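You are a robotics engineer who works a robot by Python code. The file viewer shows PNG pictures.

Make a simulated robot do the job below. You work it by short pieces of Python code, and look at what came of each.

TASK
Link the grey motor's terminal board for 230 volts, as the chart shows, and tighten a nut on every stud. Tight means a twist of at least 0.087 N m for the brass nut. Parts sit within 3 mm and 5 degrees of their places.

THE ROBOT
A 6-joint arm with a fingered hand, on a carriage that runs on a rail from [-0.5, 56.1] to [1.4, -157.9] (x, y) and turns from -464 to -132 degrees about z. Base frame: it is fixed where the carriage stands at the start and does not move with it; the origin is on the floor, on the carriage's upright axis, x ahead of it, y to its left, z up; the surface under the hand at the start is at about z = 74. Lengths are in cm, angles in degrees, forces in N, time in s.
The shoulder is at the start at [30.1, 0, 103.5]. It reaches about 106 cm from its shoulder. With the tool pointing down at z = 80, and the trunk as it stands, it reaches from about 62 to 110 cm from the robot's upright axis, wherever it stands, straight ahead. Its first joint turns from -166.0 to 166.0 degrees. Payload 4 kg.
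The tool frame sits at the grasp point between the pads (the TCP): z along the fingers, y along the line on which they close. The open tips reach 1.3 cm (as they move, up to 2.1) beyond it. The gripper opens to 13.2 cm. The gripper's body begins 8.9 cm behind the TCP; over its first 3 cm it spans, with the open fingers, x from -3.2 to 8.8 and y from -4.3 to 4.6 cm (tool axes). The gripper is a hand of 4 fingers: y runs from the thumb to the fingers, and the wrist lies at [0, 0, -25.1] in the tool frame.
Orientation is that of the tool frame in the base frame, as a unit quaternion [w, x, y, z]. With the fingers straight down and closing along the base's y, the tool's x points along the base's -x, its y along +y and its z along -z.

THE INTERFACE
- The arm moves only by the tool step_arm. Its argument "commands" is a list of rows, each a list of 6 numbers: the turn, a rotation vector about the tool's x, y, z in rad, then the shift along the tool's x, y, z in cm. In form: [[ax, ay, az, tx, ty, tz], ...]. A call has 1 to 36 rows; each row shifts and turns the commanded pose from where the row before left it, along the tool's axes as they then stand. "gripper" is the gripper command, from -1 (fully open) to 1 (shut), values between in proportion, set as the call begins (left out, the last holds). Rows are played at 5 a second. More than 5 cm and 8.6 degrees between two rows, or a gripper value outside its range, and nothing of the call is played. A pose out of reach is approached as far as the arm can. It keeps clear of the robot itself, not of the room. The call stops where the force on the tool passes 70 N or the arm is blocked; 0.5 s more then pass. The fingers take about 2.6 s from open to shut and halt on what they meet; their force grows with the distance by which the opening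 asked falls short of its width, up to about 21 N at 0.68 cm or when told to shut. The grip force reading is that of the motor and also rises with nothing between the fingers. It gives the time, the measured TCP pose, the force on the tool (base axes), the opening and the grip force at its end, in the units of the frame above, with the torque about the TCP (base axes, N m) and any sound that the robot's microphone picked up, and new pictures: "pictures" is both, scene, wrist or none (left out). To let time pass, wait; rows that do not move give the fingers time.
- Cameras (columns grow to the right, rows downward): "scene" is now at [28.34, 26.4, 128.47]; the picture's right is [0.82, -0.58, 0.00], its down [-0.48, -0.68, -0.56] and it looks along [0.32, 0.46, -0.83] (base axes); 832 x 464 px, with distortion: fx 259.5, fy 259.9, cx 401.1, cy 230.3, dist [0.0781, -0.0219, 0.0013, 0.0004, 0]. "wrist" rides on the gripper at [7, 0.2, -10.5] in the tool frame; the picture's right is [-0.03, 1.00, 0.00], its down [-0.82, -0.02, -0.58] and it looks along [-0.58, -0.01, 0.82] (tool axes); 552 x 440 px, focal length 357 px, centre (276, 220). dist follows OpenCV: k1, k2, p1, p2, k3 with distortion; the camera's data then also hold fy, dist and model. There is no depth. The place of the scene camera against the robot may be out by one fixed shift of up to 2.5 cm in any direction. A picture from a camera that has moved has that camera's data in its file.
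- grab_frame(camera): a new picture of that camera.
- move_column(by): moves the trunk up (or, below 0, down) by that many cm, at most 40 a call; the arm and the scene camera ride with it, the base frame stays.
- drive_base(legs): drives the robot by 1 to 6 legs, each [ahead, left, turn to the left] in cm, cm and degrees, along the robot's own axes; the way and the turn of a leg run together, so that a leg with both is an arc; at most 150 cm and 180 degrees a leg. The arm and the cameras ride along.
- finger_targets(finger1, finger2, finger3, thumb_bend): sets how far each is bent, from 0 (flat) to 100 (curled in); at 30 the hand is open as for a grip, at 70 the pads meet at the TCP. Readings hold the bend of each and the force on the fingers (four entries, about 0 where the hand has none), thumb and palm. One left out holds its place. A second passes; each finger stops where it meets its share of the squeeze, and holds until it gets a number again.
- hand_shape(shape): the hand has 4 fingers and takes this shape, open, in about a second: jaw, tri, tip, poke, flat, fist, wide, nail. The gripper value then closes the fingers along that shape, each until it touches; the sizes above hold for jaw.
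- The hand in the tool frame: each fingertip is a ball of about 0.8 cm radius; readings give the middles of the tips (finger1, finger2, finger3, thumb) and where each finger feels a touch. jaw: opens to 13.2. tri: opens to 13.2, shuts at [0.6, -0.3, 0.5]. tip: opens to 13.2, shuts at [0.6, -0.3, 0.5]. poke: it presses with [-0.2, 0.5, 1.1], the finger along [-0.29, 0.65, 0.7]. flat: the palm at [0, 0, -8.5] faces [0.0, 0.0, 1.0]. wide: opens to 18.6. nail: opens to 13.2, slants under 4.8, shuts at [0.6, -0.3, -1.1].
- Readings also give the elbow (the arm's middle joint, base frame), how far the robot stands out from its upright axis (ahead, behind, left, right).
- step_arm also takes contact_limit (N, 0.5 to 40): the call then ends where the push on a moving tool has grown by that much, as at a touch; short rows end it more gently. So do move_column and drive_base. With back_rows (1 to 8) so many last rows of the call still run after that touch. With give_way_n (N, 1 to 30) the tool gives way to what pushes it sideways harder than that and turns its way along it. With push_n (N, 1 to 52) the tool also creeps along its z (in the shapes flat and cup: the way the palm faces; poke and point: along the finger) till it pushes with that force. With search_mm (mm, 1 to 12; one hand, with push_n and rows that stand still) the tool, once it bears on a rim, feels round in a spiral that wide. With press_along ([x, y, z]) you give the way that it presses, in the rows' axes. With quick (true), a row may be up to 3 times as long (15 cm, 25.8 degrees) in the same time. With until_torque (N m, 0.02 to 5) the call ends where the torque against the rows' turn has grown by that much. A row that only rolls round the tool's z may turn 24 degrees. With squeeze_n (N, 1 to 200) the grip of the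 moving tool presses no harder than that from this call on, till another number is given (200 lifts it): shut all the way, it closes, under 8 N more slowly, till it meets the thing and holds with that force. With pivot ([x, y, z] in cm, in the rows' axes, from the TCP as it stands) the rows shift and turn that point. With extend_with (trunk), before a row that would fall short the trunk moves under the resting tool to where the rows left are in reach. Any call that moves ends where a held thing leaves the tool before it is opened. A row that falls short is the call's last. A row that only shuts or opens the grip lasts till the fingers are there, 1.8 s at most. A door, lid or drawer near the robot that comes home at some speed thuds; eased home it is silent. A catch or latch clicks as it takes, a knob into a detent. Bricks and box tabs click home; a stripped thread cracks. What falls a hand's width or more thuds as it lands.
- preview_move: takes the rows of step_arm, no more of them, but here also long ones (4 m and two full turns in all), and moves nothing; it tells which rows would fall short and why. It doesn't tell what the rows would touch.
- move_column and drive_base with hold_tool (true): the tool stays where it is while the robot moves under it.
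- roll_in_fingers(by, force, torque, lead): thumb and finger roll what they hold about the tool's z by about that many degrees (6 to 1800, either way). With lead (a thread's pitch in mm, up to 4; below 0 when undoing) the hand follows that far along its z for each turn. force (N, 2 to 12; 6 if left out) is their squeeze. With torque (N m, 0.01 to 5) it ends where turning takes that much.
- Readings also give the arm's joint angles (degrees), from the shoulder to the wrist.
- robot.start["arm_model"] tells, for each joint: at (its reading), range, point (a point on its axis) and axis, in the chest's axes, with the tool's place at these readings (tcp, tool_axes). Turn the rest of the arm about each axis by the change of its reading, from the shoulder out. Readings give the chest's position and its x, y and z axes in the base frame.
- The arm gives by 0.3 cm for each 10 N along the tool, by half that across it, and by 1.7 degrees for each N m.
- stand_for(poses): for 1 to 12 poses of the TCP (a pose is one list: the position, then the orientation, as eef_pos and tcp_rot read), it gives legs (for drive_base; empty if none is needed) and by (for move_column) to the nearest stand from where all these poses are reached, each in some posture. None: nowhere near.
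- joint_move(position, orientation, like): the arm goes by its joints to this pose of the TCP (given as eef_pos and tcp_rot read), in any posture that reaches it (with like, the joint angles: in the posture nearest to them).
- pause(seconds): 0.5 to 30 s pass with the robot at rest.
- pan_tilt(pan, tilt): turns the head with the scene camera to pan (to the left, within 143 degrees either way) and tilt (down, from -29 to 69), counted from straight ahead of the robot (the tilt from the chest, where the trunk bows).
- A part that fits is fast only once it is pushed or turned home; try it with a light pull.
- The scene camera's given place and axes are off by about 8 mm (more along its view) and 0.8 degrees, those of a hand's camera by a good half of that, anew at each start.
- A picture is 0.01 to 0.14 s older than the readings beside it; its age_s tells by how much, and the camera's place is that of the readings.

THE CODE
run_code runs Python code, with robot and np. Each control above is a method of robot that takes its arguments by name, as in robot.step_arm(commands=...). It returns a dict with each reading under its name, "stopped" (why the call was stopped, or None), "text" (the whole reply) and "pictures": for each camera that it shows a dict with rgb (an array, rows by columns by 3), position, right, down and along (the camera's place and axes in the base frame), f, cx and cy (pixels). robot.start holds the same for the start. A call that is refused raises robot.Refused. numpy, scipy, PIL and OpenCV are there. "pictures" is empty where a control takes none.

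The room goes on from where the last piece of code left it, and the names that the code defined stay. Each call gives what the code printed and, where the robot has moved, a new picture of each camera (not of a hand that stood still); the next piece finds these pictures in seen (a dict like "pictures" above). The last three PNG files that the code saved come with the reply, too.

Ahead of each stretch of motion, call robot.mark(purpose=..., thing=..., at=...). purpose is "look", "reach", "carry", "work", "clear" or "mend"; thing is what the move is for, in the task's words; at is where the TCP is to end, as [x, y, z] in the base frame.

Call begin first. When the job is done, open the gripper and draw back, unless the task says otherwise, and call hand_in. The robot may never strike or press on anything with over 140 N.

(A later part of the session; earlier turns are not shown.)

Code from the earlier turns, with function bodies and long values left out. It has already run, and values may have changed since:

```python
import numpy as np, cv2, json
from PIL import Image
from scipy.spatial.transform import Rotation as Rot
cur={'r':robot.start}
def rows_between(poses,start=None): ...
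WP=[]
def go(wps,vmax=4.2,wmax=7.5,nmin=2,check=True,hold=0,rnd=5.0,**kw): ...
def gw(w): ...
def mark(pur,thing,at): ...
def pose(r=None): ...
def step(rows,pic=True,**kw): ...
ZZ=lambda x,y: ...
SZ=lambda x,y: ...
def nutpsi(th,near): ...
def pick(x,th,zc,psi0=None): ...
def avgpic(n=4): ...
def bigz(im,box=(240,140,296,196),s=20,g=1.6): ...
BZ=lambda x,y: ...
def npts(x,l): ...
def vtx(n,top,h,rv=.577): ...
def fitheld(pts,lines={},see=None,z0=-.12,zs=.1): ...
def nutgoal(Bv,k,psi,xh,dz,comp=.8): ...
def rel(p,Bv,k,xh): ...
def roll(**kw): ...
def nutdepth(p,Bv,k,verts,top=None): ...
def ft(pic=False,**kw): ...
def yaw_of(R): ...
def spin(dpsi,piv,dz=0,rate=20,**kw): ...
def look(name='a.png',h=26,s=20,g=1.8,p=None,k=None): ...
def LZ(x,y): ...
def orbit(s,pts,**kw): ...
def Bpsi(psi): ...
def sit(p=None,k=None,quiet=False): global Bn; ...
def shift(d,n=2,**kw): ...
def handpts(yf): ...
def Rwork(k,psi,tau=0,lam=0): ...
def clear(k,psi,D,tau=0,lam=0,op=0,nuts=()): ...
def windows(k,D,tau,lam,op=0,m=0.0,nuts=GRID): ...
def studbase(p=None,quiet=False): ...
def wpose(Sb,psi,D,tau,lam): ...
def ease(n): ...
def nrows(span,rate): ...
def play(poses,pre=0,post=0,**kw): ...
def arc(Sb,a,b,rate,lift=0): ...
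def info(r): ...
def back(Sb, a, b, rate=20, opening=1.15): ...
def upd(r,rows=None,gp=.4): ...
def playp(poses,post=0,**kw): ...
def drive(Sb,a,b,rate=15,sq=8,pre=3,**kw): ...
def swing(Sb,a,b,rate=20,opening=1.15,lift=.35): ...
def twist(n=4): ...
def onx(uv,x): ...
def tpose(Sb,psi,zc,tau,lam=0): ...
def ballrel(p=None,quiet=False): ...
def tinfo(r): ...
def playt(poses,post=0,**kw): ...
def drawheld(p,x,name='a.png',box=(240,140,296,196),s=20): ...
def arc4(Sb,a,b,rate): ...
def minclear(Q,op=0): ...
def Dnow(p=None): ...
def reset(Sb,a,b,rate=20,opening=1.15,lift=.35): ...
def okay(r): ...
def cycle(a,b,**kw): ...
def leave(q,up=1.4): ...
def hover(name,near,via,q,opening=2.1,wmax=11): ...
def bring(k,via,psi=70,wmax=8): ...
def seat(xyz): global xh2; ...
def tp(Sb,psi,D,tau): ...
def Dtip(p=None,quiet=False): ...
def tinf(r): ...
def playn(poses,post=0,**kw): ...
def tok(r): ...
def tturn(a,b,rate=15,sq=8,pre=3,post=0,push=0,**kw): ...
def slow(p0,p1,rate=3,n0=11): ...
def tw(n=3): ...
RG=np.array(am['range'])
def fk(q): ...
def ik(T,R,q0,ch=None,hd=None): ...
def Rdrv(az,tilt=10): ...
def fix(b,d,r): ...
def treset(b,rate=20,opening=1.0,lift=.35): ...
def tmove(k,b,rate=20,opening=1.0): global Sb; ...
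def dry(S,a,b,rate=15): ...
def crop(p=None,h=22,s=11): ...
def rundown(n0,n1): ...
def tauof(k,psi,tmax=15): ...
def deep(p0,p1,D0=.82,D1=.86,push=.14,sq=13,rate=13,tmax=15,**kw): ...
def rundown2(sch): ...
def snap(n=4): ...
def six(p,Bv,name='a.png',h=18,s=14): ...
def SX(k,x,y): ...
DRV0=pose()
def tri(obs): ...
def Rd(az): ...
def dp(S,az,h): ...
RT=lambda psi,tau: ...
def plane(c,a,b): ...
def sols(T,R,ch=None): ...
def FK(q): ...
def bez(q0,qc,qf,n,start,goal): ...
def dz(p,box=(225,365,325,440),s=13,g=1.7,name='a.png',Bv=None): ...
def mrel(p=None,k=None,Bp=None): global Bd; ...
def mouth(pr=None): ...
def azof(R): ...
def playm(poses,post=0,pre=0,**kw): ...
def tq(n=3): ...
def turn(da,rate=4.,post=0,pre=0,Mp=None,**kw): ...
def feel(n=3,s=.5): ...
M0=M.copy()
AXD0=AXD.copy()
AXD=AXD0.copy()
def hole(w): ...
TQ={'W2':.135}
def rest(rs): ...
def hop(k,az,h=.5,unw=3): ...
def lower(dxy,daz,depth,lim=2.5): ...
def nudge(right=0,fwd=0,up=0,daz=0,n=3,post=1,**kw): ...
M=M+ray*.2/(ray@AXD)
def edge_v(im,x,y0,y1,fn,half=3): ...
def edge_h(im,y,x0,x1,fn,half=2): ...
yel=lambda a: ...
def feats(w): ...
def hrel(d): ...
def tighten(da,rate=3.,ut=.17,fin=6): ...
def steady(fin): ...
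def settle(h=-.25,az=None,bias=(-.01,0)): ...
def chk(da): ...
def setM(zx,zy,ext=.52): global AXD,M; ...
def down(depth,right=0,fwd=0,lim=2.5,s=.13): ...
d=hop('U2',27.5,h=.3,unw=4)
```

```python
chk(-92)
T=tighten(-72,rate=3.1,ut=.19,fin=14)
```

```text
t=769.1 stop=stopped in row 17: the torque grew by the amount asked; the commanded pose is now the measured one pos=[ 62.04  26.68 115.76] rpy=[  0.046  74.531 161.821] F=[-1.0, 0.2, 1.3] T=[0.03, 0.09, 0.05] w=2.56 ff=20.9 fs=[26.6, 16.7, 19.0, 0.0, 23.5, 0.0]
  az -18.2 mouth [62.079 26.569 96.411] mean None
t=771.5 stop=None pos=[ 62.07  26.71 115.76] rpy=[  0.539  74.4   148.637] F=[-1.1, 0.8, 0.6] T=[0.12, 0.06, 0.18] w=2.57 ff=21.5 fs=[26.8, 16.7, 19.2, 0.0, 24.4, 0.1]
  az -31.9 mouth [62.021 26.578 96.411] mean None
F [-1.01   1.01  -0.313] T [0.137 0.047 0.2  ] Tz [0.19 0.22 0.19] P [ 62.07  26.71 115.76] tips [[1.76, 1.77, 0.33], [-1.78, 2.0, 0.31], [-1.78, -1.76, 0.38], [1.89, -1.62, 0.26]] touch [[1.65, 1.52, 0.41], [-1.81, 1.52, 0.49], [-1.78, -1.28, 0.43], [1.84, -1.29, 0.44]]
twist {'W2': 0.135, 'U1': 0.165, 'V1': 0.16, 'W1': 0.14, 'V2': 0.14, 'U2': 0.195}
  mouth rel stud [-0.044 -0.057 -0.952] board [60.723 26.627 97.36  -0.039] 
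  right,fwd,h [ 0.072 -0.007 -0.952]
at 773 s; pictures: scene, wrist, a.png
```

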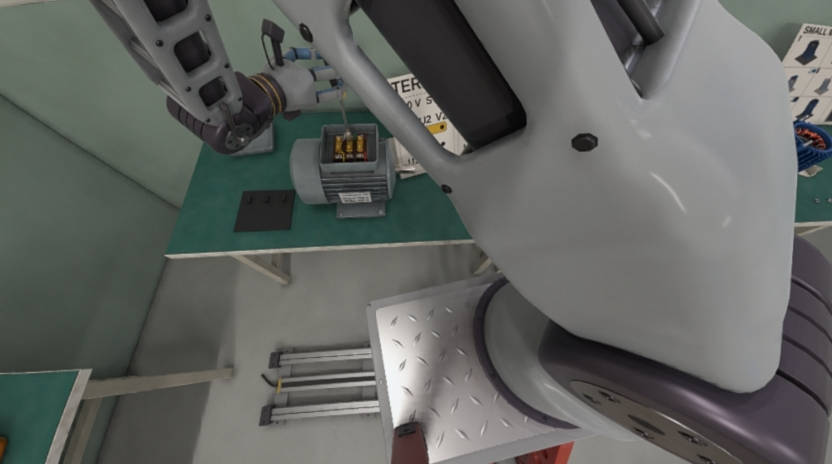

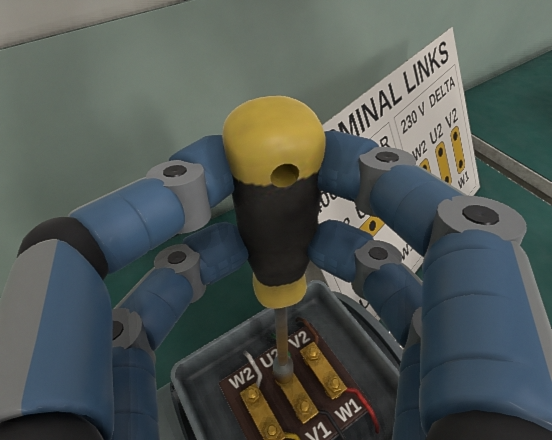

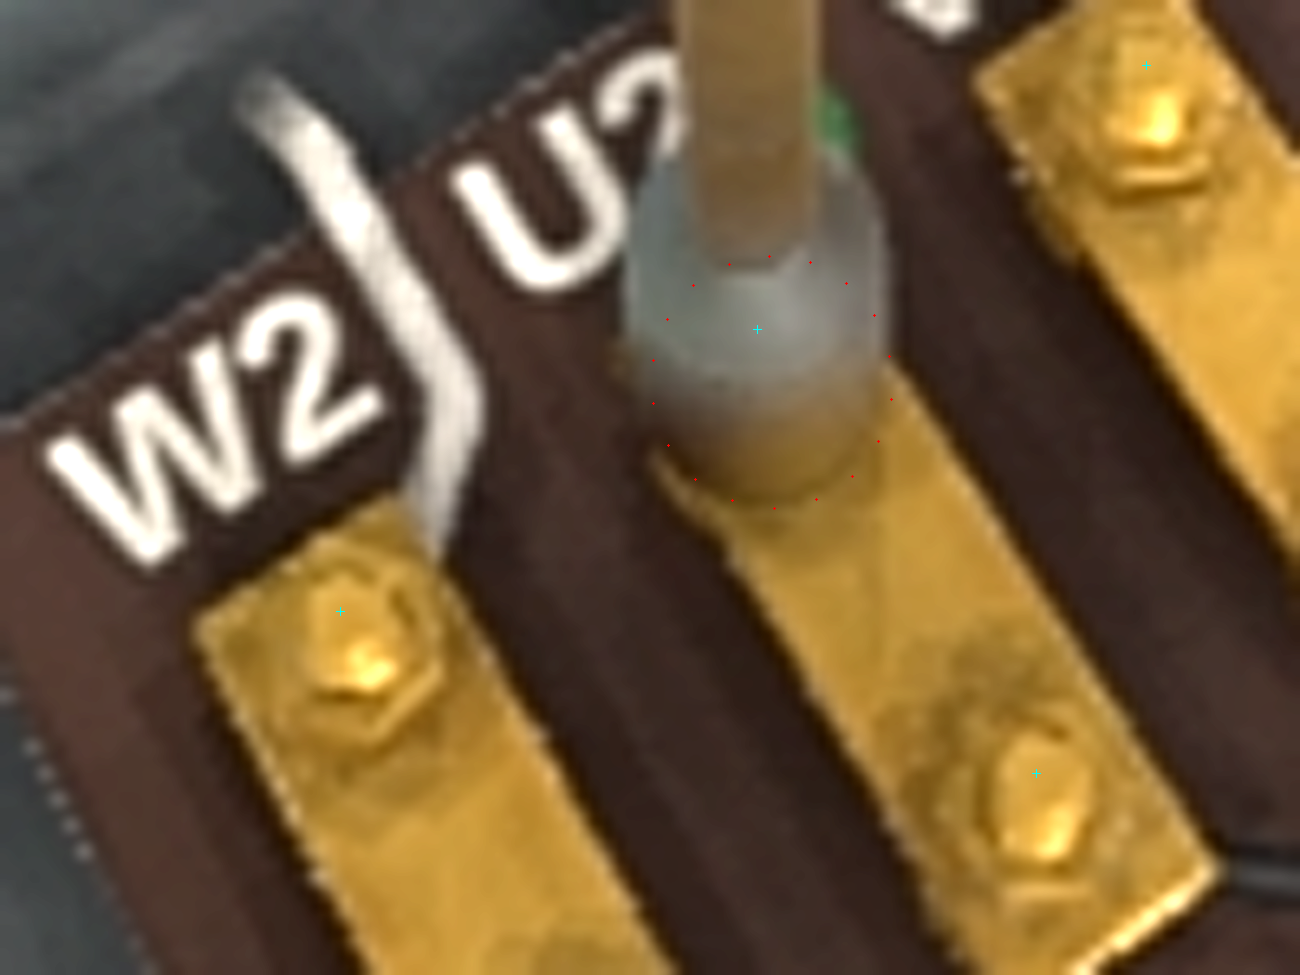

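```python
print([l for l in cur['r']['text'].split('\n') if 'sound' in l.lower()],cur['r']['joint angles']);print(RG.T)
from scipy.optimize import minimize
from math import comb
Mkeep,AXkeep=M.copy(),AXD.copy()
def placepose(Mn,An):
    # the same driver pose as it lay, with the driver as it now sits in the hand
    p0,R0=DRV0;Mo=M0+AXD0*.48;ax=np.cross(An,AXD0);Rr=Rot.from_rotvec(ax/np.linalg.norm(ax)*np.arcsin(np.linalg.norm(ax)))
    Rn=R0*Rr;return p0+R0.apply(Mo)-Rn.apply(Mn),Rn
setM(765,380-45);Mp,Ap=M.copy(),AXD.copy();M,AXD=Mkeep.copy(),AXkeep.copy()
PL=placepose(Mp,Ap);print('place',PL[0],PL[1].apply([0,0,1]),'old mouth',DRV0[0]+DRV0[1].apply(M0+AXD0*.48),'axis',PL[1].apply(Ap))
p,R=pose();m=mouth();R1=Rot.from_euler('z',4.5,degrees=True)*R;P=lambda m_,R_:(m_-R_.apply(M),R_)
first=[P(m+[0,0,.05],R1),P(m+[0,0,.45],R1),P(m+[0,0,1.1],R1),P(m+[0,0,1.9],R1)]
qn=np.array(cur['r']['joint angles']);q1,ok=ik(*first[-1],qn);print(q1,ok)
c1,ok=ik(first[-1][0]+[0,0,9],Rot.from_euler('z',8,degrees=True)*R1,q1);print(c1,ok)
END=(PL[0]+[0,0,2.2],PL[1]);qe,ok=ik(*END,np.array([40,70,0,90,10,40,140.]));print(qe,ok)
c3,ok=ik(END[0]+[0,0,10],END[1],qe);print(c3,ok)
A_=np.array([65.2,14.3,74]);ev=np.array([75.4,16.4,104.7])-A_;eu=np.array([76.5,-28,74])-A_
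def dchart(X):
    d=X-A_;u=np.clip(d@eu/(eu@eu),0,1);v=np.clip(d@ev/(ev@ev),0,1);return np.linalg.norm(d-u[:,None]*eu-v[:,None]*ev,axis=1)
def dmotor(X):
    lo=np.array([48,3,74]);hi=np.array([72,46,94]);a=np.linalg.norm(np.maximum(0,np.maximum(lo-X,X-hi)),axis=1)
    return a
def dbox(X):
    lo=np.array([53,18,90]);hi=np.array([68,35,99.8]);return np.linalg.norm(np.maximum(0,np.maximum(lo-X,X-hi)),axis=1)
def curve(cs,n):
    U=np.linspace(0,1,n);k=len(cs)-1;return sum(comb(k,i)*((1-U)**(k-i)*U**i)[:,None]*cs[i] for i in range(k+1))
LP=np.array([Mp,Mp-Ap*8,[4.5,0,-1],[8,0,-11],[0,0,-14],[0,0,-25]]);LR=np.array([.8,1,5,4,6,7])
def evalc(c2,n=31):
    Q=curve([q1,c1,c2,c3,qe],n);PS=[FK(q) for q in Q];X=np.array([p_+R_.apply(LP) for p_,R_ in PS])
    L=sum(np.hypot(np.linalg.norm(PS[i+1][0]-PS[i][0])/4.2,np.degrees((PS[i].__getitem__(1).inv()*PS[i+1][1]).magnitude())/7.5) for i in range(n-1))
    Xf=X.reshape(-1,3);dc=dchart(Xf).reshape(n,-1)-LR;dm=dmotor(Xf).reshape(n,-1)-LR;db=dbox(Xf).reshape(n,-1)-LR
    out=np.linalg.norm(X[:,0,:2]-m[:2],axis=1)>2.0
    return L,dc.min(),dm[out].min(),db[out].min(),X,Q,PS
full=lambda x:np.r_[x[:2],0,x[2:]]
def cost(x):
    L,dc,dm,db,X,Q,PS=evalc(full(x));tip=np.linalg.norm(np.diff(X[:,0],axis=0),axis=1).sum()
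    return L+tip/15+2*max(0,8-dc)**2+2*max(0,7-dm)**2+4*max(0,3-db)**2+max(0,42-X[:,0,0].min())**2+(np.maximum(0,Q-RG[:,1]+5)**2).sum()+(np.maximum(0,RG[:,0]+5-Q)**2)[:,[0,1,3,4,5,6]].sum()*0+(np.maximum(0,Q[:,3]-150)**2).sum()*0
RGk=RG.copy();RG[2]=[-90,90]
o=minimize(cost,np.delete((q1+qe)/2+[0,-30,0,25,0,0,0],2),method='Powell',options=dict(maxfev=1500,xtol=.3,ftol=1e-3));RG[:]=RGk
c2=full(o.x);L,dc,dm,db,X,Q,PS=evalc(c2);print(c2,L,dc,dm,db)
for i in range(0,31,2):print(Q[i].round(0),PS[i][0].round(1),X[i,0].round(1))
```

```text
[] [-44.6, 48.0, 0.0, 109.3, 93.0, -74.3, 66.3]
[[-164.  -84.    0.    2. -164. -115. -172.]
 [ 164.  118.    0.  147.  164.  115.  172.]]
M [-18.581   0.052   5.493] AXD [-0.959 -0.002  0.284]
place [ 52.959 -16.658  75.694] [ 0.035  0.234 -0.972] old mouth [55.739  2.494 74.751] axis [ 0.149  0.988 -0.049]
[-44.375  44.488   0.    113.257  88.706 -72.73   66.849] True
[-43.53   31.377   0.    119.65   82.976 -68.426  60.059] True
[ 35.427  71.391   0.    108.911  74.378  13.589  88.558] True
[ 35.425  57.773   0.    117.234  55.993  15.841 107.553] True
[ -3.449  28.476   0.    136.484  84.607 -29.178  81.386] 22.184564821567996 8.42875899337698 -0.8 -0.8
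[-44.  44.   0. 113.  89. -73.  67.] [ 62.1  26.7 117.7] [62.3 26.5 98.3]
[-43.  41.   0. 115.  87. -71.  66.] [ 62.5  25.9 119.4] [ 62.5  26.  100. ]
[-40.  39.   0. 117.  86. -67.  66.] [ 63.5  23.5 119.6] [ 62.8  24.3 100.3]
[-36.  37.   0. 120.  85. -62.  67.] [ 64.7  19.9 118.6] [63.  21.9 99.4]
[-30.  36.   0. 121.  83. -56.  70.] [ 65.7  15.5 116.6] [62.9 19.1 97.7]
[-23.  36.   0. 123.  82. -48.  73.] [ 66.4  10.7 113.6] [62.6 16.3 95.5]
[-16.  37.   0. 124.  80. -40.  76.] [ 66.5   5.6 110.1] [61.8 13.7 93.1]
[ -8.  39.   0. 124.  78. -32.  80.] [ 65.8   0.8 106.2] [60.9 11.4 90.7]
[  0.  42.   0. 124.  76. -24.  84.] [ 64.5  -3.6 102.1] [59.9  9.5 88.7]
[  8.  45.   0. 123.  73. -15.  88.] [62.8 -7.5 98. ] [58.9  7.9 86.9]
[ 15.  49.   0. 121.  71.  -7.  91.] [ 60.6 -10.6  94.2] [58.   6.6 85.5]
[ 22.  53.   0. 119.  70.  -0.  93.] [ 58.5 -13.   90.5] [57.4  5.3 84.3]
[ 27.  58.   0. 117.  69.   6.  94.] [ 56.4 -14.8  87.1] [56.8  4.2 83. ]
[ 32.  63.   0. 114.  69.  10.  94.] [ 54.8 -15.9  83.8] [56.4  3.3 81.4]
[ 34.  67.   0. 111.  71.  13.  92.] [ 53.6 -16.5  80.8] [56.1  2.7 79.5]
[ 35.  71.   0. 109.  74.  14.  89.] [ 53.  -16.7  77.9] [55.7  2.5 77. ]
at 773 s; pictures: none, as the robot has not moved
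```

```python
s=robot.grab_frame(camera='scene')['pictures']['scene']
def sray(u,v):
    K=np.array([[s['f'],0,s['cx']],[0,s.get('fy',s['f']),s['cy']],[0,0,1]]);x=cv2.undistortPoints(np.array([[[u,v]]],float),K,np.array(s.get('dist',[0.0781,-0.0219,0.0013,0.0004,0]),float))[0,0]
    return np.array(s['along'])+x[0]*np.array(s['right'])+x[1]*np.array(s['down'])
def sat(u,v,k,val):
    d=sray(u,v);o=np.array(s['position']);return (o+d*(val-o[k])/d[k]).round(1)
print('board',sat(349,148,2,96.3));print('shaft end',sat(414,170,0,60.7),'body end',sat(395,170,0,60.7),'fan',sat(291,175,0,60.7))
print('box',[sat(u,v,2,99.5) for u,v in((322,125),(377,124),(378,163),(321,165))],'foot',sat(337,217,2,74),sat(385,216,2,74))
def sdbox(X,lo,hi):
    d=np.maximum(np.array(lo)-X,X-np.array(hi));return np.linalg.norm(np.maximum(d,0),axis=1)+np.minimum(d.max(1),0)
def dmotor(X):
    return np.minimum(sdbox(X,[49.5,13,60],[72,44,94]),sdbox(X,[59,7,60],[62.5,14,86]))
def dbox(X): return sdbox(X,[53.5,19,80],[68,34,100])
def evalc(cs,n=37):
    Q=curve([q1,c1,*cs,c3,qe],n);PS=[FK(q) for q in Q];X=np.array([p_+R_.apply(LP) for p_,R_ in PS])
    L=sum(np.hypot(np.linalg.norm(PS[i+1][0]-PS[i][0])/4.2,np.degrees((PS[i][1].inv()*PS[i+1][1]).magnitude())/7.5) for i in range(n-1))
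    Xf=X.reshape(-1,3);dc=dchart(Xf).reshape(n,-1)-LR;dm=dmotor(Xf).reshape(n,-1)-LR;db=dbox(Xf).reshape(n,-1)-LR
    out=np.linalg.norm(X[:,0,:2]-m[:2],axis=1)>3.0;mid=out&(np.linalg.norm(X[:,0]-X[-1,0],axis=1)>4)
    return L,dc.min(),dm[mid].min(),db[out].min(),X,Q,PS
def cost(x):
    L,dc,dm,db,X,Q,PS=evalc([full(x[:6]),full(x[6:])],25);tip=np.linalg.norm(np.diff(X[:,0],axis=0),axis=1).sum();jl=np.abs(np.diff(Q,axis=0)).max(1).sum()
    return L+tip/15+jl/40+2*max(0,8-dc)**2+2*max(0,5.5-dm)**2+4*max(0,3.5-db)**2+max(0,44-X[:,0,0].min())**2+(np.maximum(0,Q[:,3]-141)**2).sum()
x0=np.r_[np.delete([-10,10,0,140,80,-45,70],2),np.delete([25,15,0,145,60,-5,100],2)].astype(float)
import time;t0=time.time()
o=minimize(cost,x0,method='L-BFGS-B',options=dict(maxfun=900,eps=.05));print(time.time()-t0,o.fun)
cs=[full(o.x[:6]),full(o.x[6:])];L,dc,dm,db,X,Q,PS=evalc(cs);print(cs,L,dc,dm,db)
for i in range(0,37,2):print(Q[i].round(0),PS[i][0].round(1),X[i,0].round(1))
```

```text
board [59.6 26.8 96.3]
shaft end [60.7  7.9 84.1] body end [60.7 14.1 84.4] fan [60.7 47.9 83.1]
box [array([64.8, 33.7, 99.5]), array([64.8, 18.7, 99.5]), array([51.7, 18.4, 99.5]), array([51.4, 32.9, 99.5])] foot [49.6 34.5 74. ] [49.4 18.1 74. ]
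6.956939220428467 29.945613203966342
[array([-29.156,  -5.581,   0.   , 148.361,  89.606, -41.468,  74.6  ]), array([ 27.678,  32.543,   0.   , 150.916,  53.865, -14.607,  93.691])] 23.80444366452902 11.739765915839271 5.154079476203434 3.524519527153072
[-44.  44.   0. 113.  89. -73.  67.] [ 62.1  26.7 117.7] [62.3 26.5 98.3]
[-44.  40.   0. 116.  87. -71.  66.] [ 62.2  26.2 120.2] [ 62.3  26.4 100.8]
[-42.  35.   0. 119.  86. -68.  65.] [ 62.2  24.4 122.3] [ 62.   25.4 103. ]
[-39.  31.   0. 123.  85. -64.  66.] [ 62.3  21.5 123.6] [ 61.5  23.5 104.3]
[-35.  27.   0. 127.  84. -59.  68.] [ 62.4  17.7 123.8] [ 60.9  21.  104.8]
[-30.  24.   0. 130.  82. -53.  70.] [ 62.3  13.4 123. ] [ 60.   18.1 104.3]
[-24.  22.   0. 133.  80. -47.  73.] [ 62.    8.8 121.1] [ 58.9  15.  103.1]
[-17.  22.   0. 136.  77. -41.  77.] [ 61.4   4.2 118.5] [ 57.5  12.1 101.2]
[ -9.  23.   0. 137.  75. -34.  80.] [ 60.4  -0.2 115.1] [55.9  9.6 99. ]
[ -2.  26.   0. 137.  72. -28.  84.] [ 59.   -4.2 111.3] [54.2  7.5 96.7]
[  5.  30.   0. 137.  69. -21.  87.] [ 57.5  -7.7 107.3] [52.8  6.  94.4]
[ 12.  34.   0. 135.  66. -14.  90.] [ 55.8 -10.5 103.2] [51.7  4.9 92.3]
[ 19.  40.   0. 132.  64.  -8.  93.] [ 54.4 -12.8  99.1] [51.3  4.2 90.3]
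[ 24.  45.   0. 129.  63.  -2.  95.] [ 53.2 -14.4  95.1] [51.4  3.7 88.4]
[ 29.  51.   0. 125.  63.   3.  96.] [ 52.6 -15.5  91.3] [52.1  3.2 86.4]
[ 32.  57.   0. 120.  64.   8.  96.] [ 52.4 -16.2  87.6] [53.2  2.8 84.4]
[ 34.  62.   0. 116.  66.  11.  95.] [ 52.6 -16.6  84.1] [54.5  2.6 82.2]
[ 35.  67.   0. 112.  70.  13.  93.] [ 52.9 -16.7  80.9] [55.5  2.5 79.7]
[ 35.  71.   0. 109.  74.  14.  89.] [ 53.  -16.7  77.9] [55.7  2.5 77. ]
at 773 s; pictures: none, as the robot has not moved
```

```python
Qd=curve([q1,c1,*cs,c3,qe],241);PD=[FK(q) for q in Qd]
ds=np.array([max(np.linalg.norm(PD[i+1][0]-PD[i][0])/4.2,np.degrees((PD[i][1].inv()*PD[i+1][1]).magnitude())/7.2) for i in range(240)]);Sd=np.r_[0,np.cumsum(ds)]
n=28
while True:
    w_=np.minimum(1,np.minimum((np.arange(n)+1.4)/4.5,(n-np.arange(n))/5.))
    if w_.sum()>=Sd[-1]:break
    n+=1
U=np.interp(np.cumsum(w_)/w_.sum()*Sd[-1],Sd,np.linspace(0,240,241));poses=first+[FK(np.array([np.interp(u,np.arange(241),Qd[:,k]) for k in range(7)])) for u in U]
rows=rows_between(poses);print(len(rows),max(np.linalg.norm(r_[3:]) for r_ in rows),np.degrees(max(np.linalg.norm(r_[:3]) for r_ in rows)))
t=robot.preview_move(commands=rows)['text'];print(t[:400])
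if 'every row' in t and len(rows)<=35:
    mark('carry','nut driver back to its place on the bench',END[0])
    r=play(poses,post=1);print(r['joint angles'],r['touch'],[l for l in r['text'].split('\n') if 'sound' in l.lower()])
    w=snap(3);dz(w,Bv=None)
```

```text
32 3.2390339769752674 5.5538038954666415
every row is in reach
fingertips at the last pose, as now bent (base frame): [[51.2, -18.2, 77.1], [51.4, -14.7, 78.0], [55.1, -15.2, 78.0], [54.4, -18.8, 77.2]]
t=780.0 stop=None pos=[ 53.03 -16.78  77.99] rpy=[  0.096 -13.598  81.654] F=[-0.5, -0.4, -1.4] T=[-0.09, 0.02, 0.02] w=2.57 ff=20.9 fs=[26.4, 14.4, 16.6, 0.0, 23.8, 0.1]
[35.3, 71.4, 0.0, 108.7, 72.9, 13.5, 90.1] [[1.71, 1.51, 0.45], [-1.78, 1.61, 0.63], [-1.83, -1.28, 0.47], [1.77, -1.33, 0.32]] []
at 780 s; pictures: scene, wrist, a.png
```

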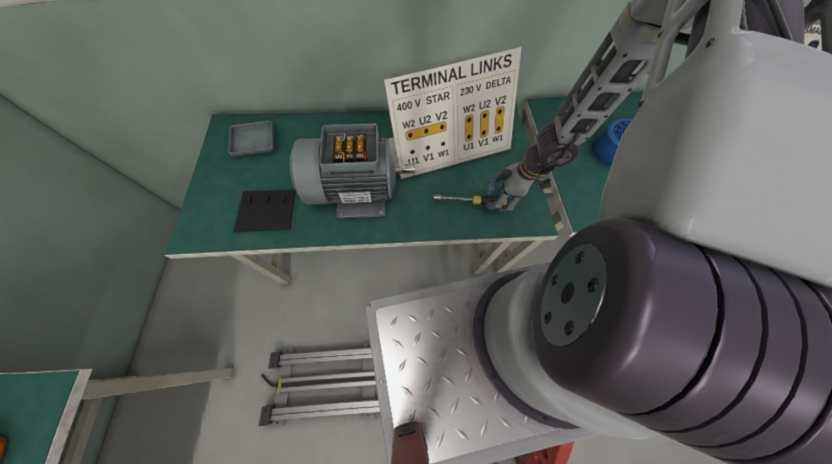

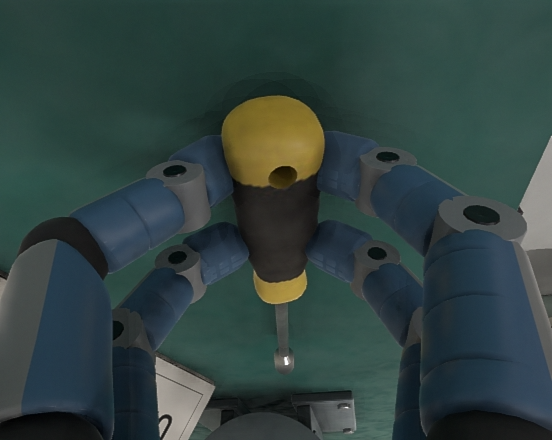

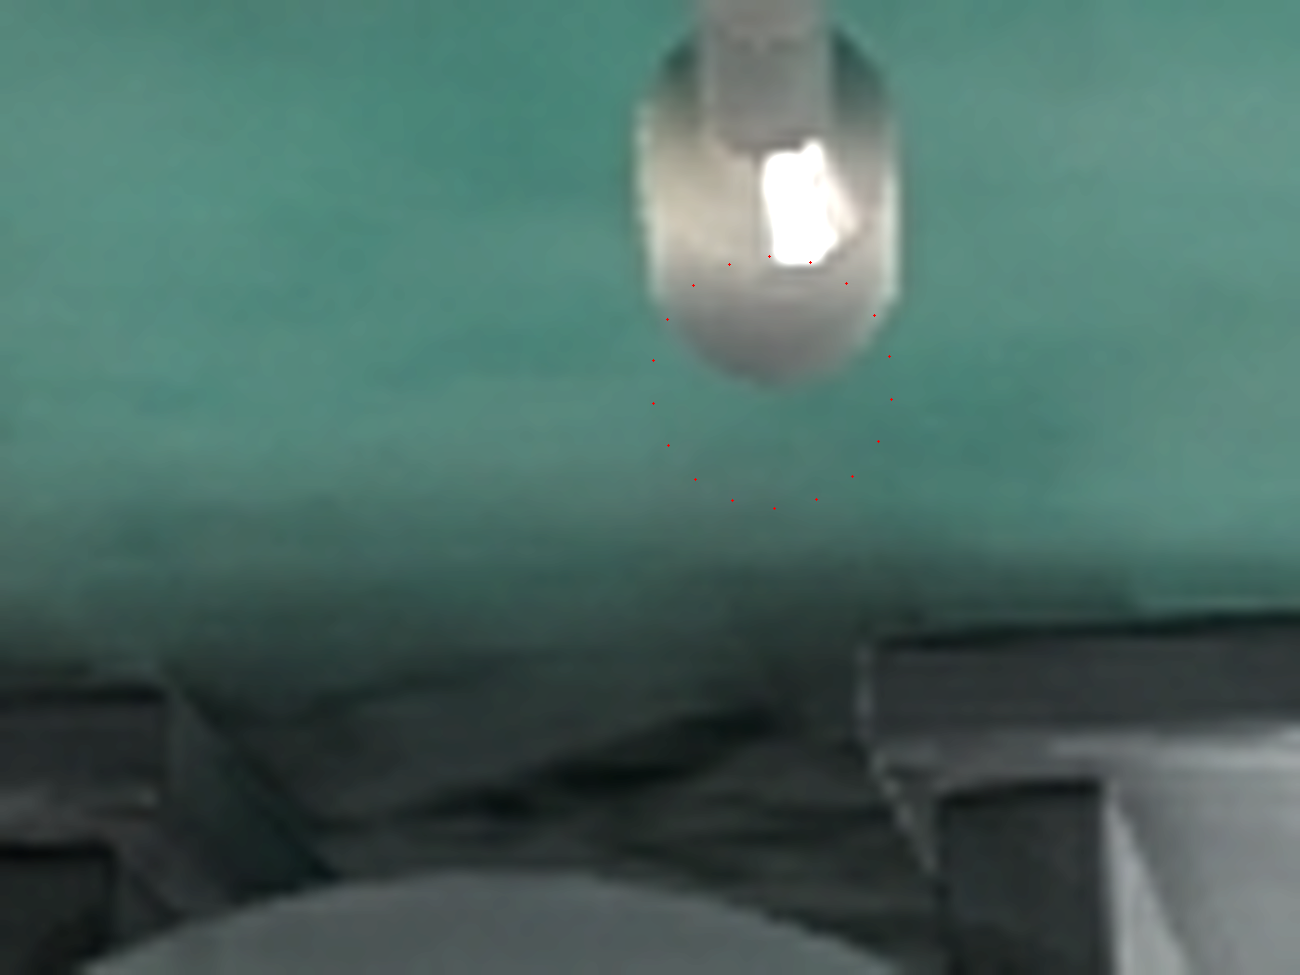

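```python
setM(773,266);p,R=pose();Rn=R*Rot.from_euler('y',-.7,degrees=True);print(Rn.apply(AXD),mouth((PL[0],Rn)))
mark('carry','nut driver down on its place on the bench',PL[0])
ps=[(np.r_[PL[0][:2],p[2]-d],Rn) for d in (.45,.9,1.3,1.6,1.85,2.05,2.2,2.35,2.5)]
r=play(ps,contact_limit=4);rs=feel(1);print(rs[0]['text'].split('\n')[-1])
w=snap(3);dz(w,Bv=None)
```

```text
M [-18.506   0.108   5.902] AXD [-0.951  0.001  0.308]
[ 0.145  0.988 -0.062] [55.683  2.542 74.567]
t=781.7 stop=stopped in row 6: the force on the tool changed by as much as was asked; the commanded pose now lies on the row's line, as far along as the tool got pos=[ 53.11 -16.71  76.43] rpy=[ -0.438 -14.371  81.797] F=[0.4, -0.2, 0.7] T=[-0.05, 0.02, -0.01] w=2.56 ff=20.7 fs=[26.4, 15.0, 17.1, 0.0, 24.0, 0.0]
F [0.29 0.76 0.2 ] T [-0.05  0.05  0.  ] Tz [0.] P [ 53.11 -16.71  76.43] tips [[1.8, 1.64, 0.4], [-1.85, 1.94, 0.38], [-1.78, -1.76, 0.38], [1.89, -1.62, 0.26]] touch [[1.64, 1.47, 0.41], [-1.75, 1.54, 0.58], [-1.83, -1.25, 0.51], [1.77, -1.29, 0.4]]
head pan, tilt: [-12.0, 66.0]
at 782 s; pictures: scene, wrist, a.png
```

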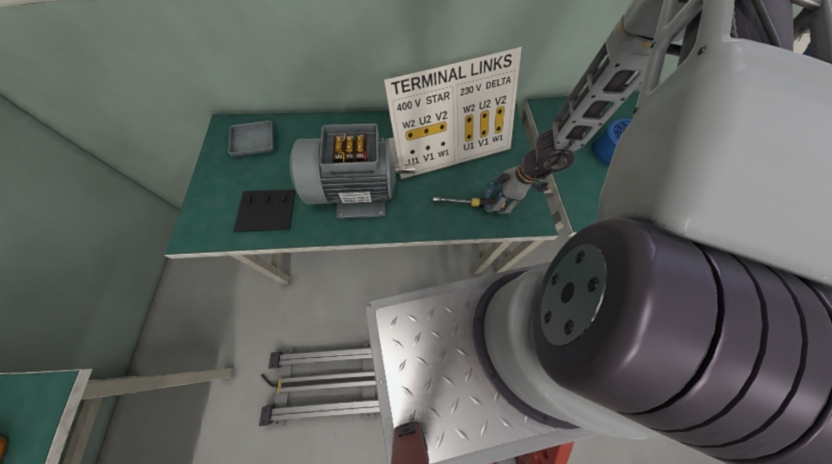

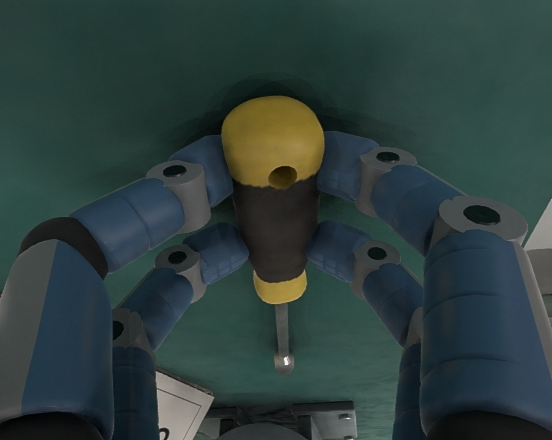

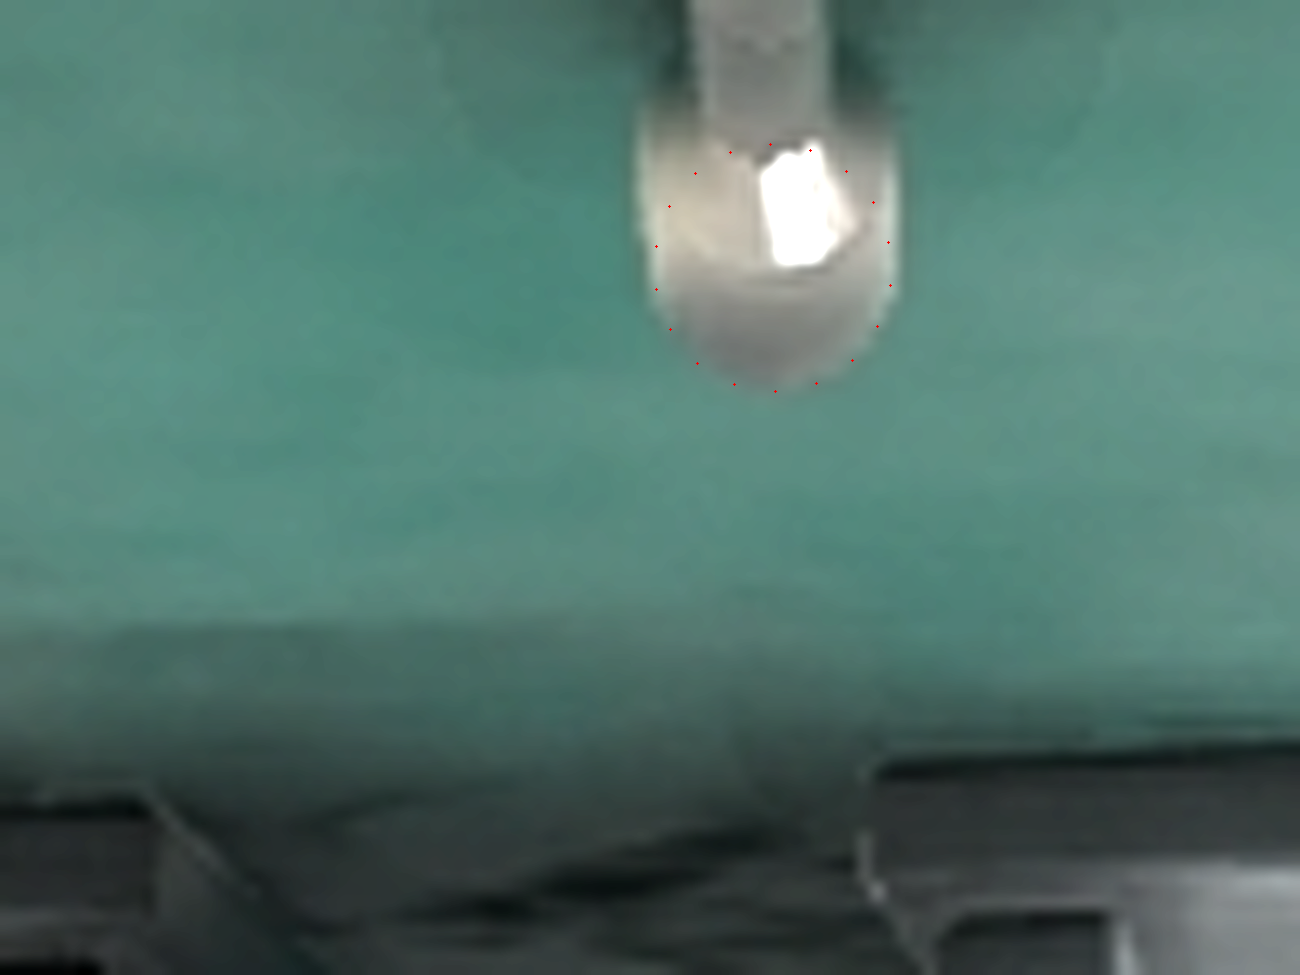

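```python
i0=[i for i,w_ in enumerate(WP) if 'tcp' in w_ and abs(w_['tcp'][2]-76.04)<.02 and abs(w_['tcp'][1]+16.45)<.05];print(i0)
a=WP[i0[0]];b=WP[-1];print(a['position'],b['position'],a['tp'][0],b['tp'][0])
g=lambda im:(255*(im/255.)**.55).astype(np.uint8)
Image.fromarray(np.hstack([cv2.resize(g(x['rgb'])[50:440,100:460],None,fx=2.2,fy=2.2,interpolation=cv2.INTER_CUBIC) for x in (a,b)])).save('b.png')
s=robot.grab_frame(camera='scene')['pictures']['scene'];Image.fromarray(bigz(s['rgb'],(420,160,540,230),10,1.4)).save('c.png')
rs=feel(4,1.)
```

```text
[182]
[ 51.45 -24.7   85.43] [ 51.33 -26.02  84.8 ] [ 52.982 -16.491  76.036] [ 53.11 -16.71  76.43]
F [0.295 0.532 0.263] T [-0.053  0.015  0.   ] Tz [-0.01  0.03  0.01 -0.03] P [ 53.11  -16.715  76.44 ] tips [[1.81, 1.78, 0.32], [-1.85, 1.94, 0.38], [-1.78, -1.76, 0.38], [1.89, -1.62, 0.26]] touch [[1.67, 1.47, 0.53], [-1.76, 1.57, 0.59], [-1.81, -1.3, 0.51], [1.95, -1.23, 0.45]]
at 786 s; pictures: scene, wrist, b.png, c.png
```

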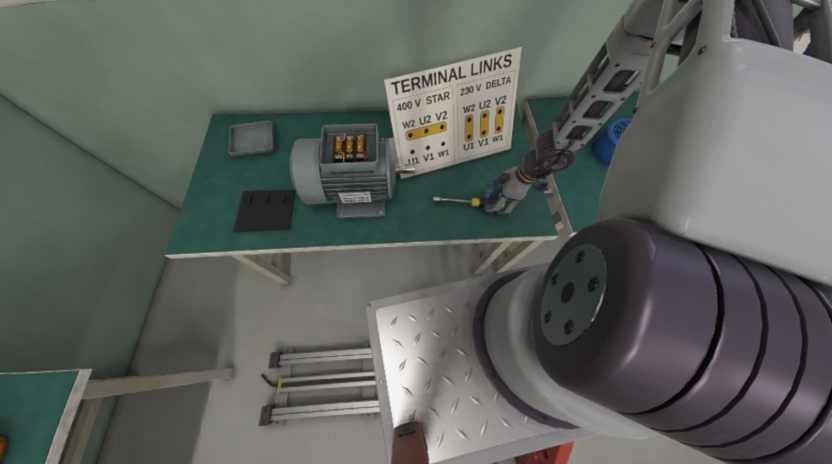

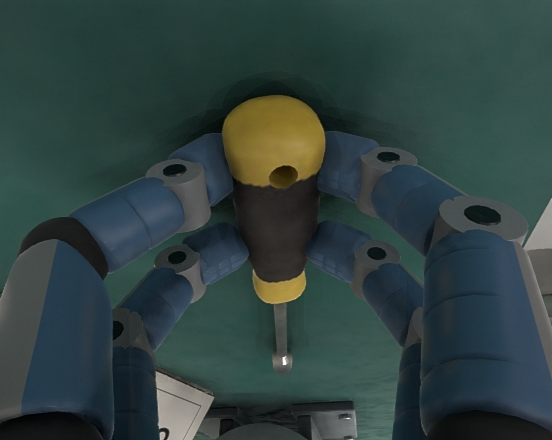

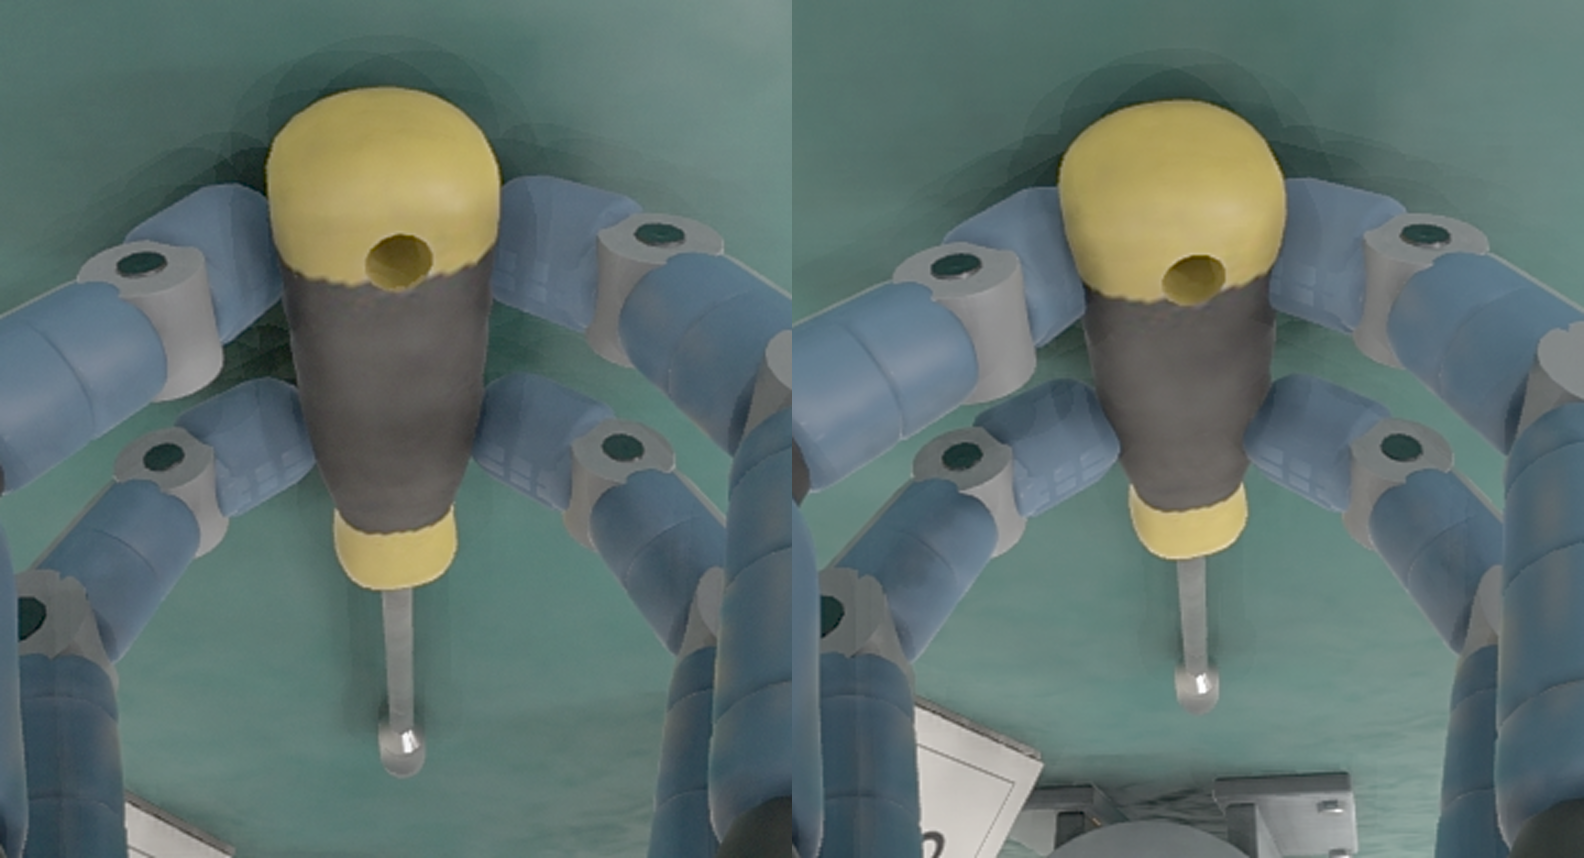

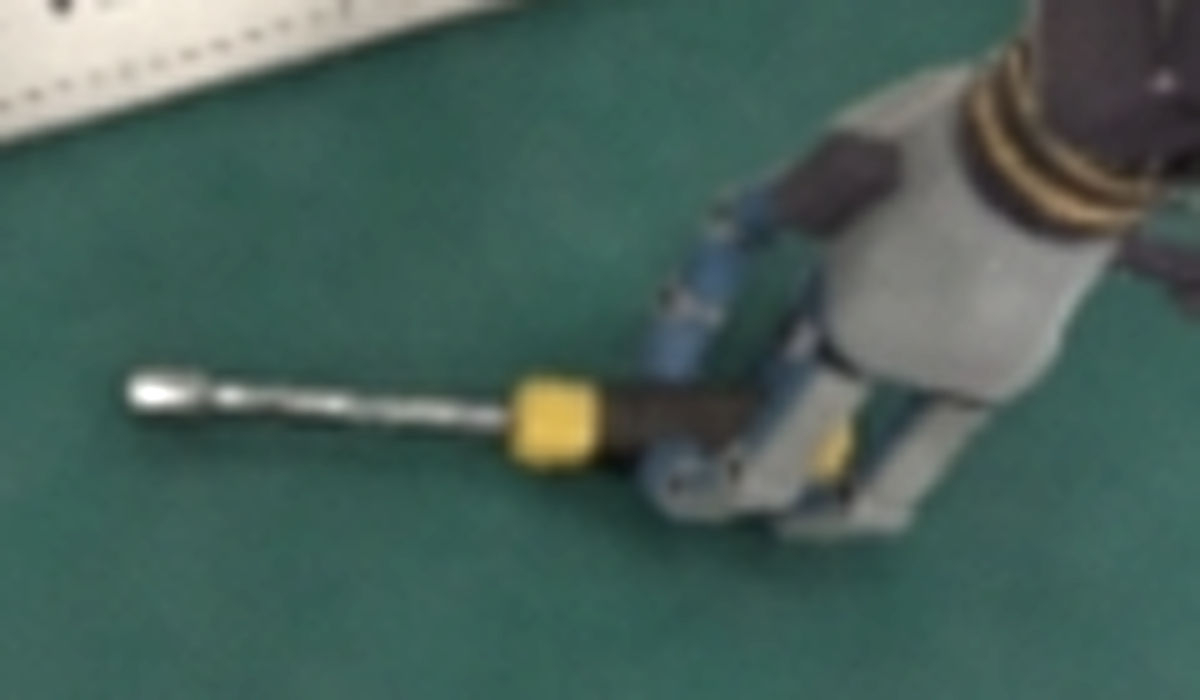

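```python
rest(rs);p,R=pose();pv=np.array([3.3,0,1.4]);W=p+R.apply(pv);ps=[]
for a_ in (.7,1.4):
    Rn=R*Rot.from_euler('y',a_,degrees=True);ps.append((W-Rn.apply(pv),Rn))
print(mouth(ps[-1]))
mark('carry','nut driver down on its place on the bench',ps[-1][0])
r=play(ps,post=1)
mark('clear','let go of the nut driver',pose()[0])
r=step([[0]*6],gripper=gw(6.0));print(r['fingertips'])
w=snap(2)
```

```text
[55.82   2.506 74.768]
t=787.3 stop=None pos=[ 53.09 -16.55  76.44] rpy=[ -0.127 -12.959  81.768] F=[0.8, 1.7, 2.6] T=[-0.01, 0.06, -0.02] w=2.56 ff=20.5 fs=[26.4, 15.6, 17.8, 0.0, 21.2, 0.1]
t=789.1 stop=None pos=[ 52.98 -16.64  76.36] rpy=[ -0.127 -12.959  81.768] F=[-0.2, 0.6, -0.4] T=[0.0, 0.01, 0.03] w=6.0 ff=0.0 fs=[0.0, 0.1, 0.1, 0.1, 0.0, 0.0]
[[1.81, 3.83, 0.46], [-1.76, 3.85, 0.58], [-1.83, -3.73, 0.55], [1.8, -3.79, 0.54]]
at 789 s; pictures: scene, wrist
```

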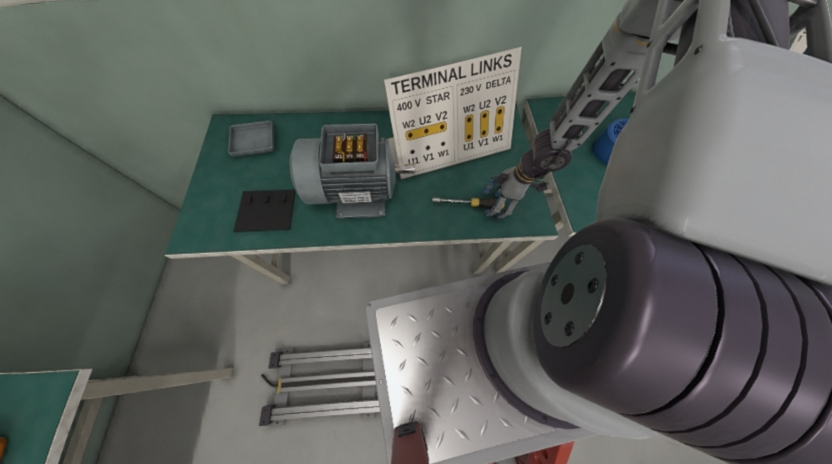

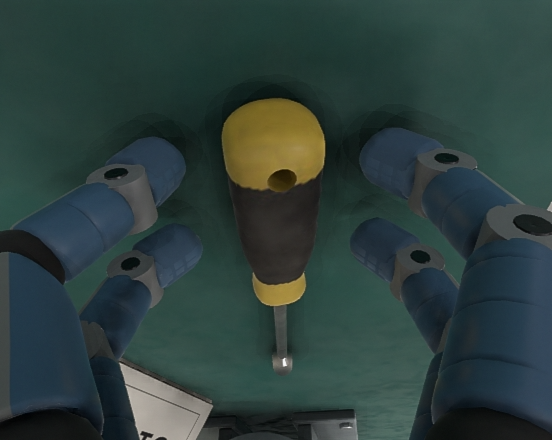

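```python
p,R=pose();goal=p+[-2,-3,20]
mark('clear','hand clear of the nut driver and the motor',goal)
r=go([(p+[0,-.5,7],R),(goal,R)],vmax=3.6,gripper=-1,hold=1)
ims=[robot.grab_frame(camera='scene')['pictures']['scene']['rgb'] for i in range(6)];s_=np.mean(ims,0).astype(np.uint8)
Image.fromarray(bigz(s_,(215,40,565,260),4,1.3)).save('b.png');Image.fromarray(bigz(s_,(315,118,385,172),16,1.3)).save('c.png')
print(r['grip_width'],TQ)
```

```text
t=791.2 stop=None pos=[ 51.22 -19.66  96.29] rpy=[ -0.127 -12.959  81.768] F=[0.0, 0.2, 0.6] T=[-0.01, 0.01, 0.0] w=13.17 ff=0.1 fs=[0.0, 0.0, 0.0, 0.0, 0.0, 0.0]
13.17 {'W2': 0.135, 'U1': 0.165, 'V1': 0.16, 'W1': 0.14, 'V2': 0.14, 'U2': 0.195}
at 791 s; pictures: scene, wrist, b.png, c.png
```

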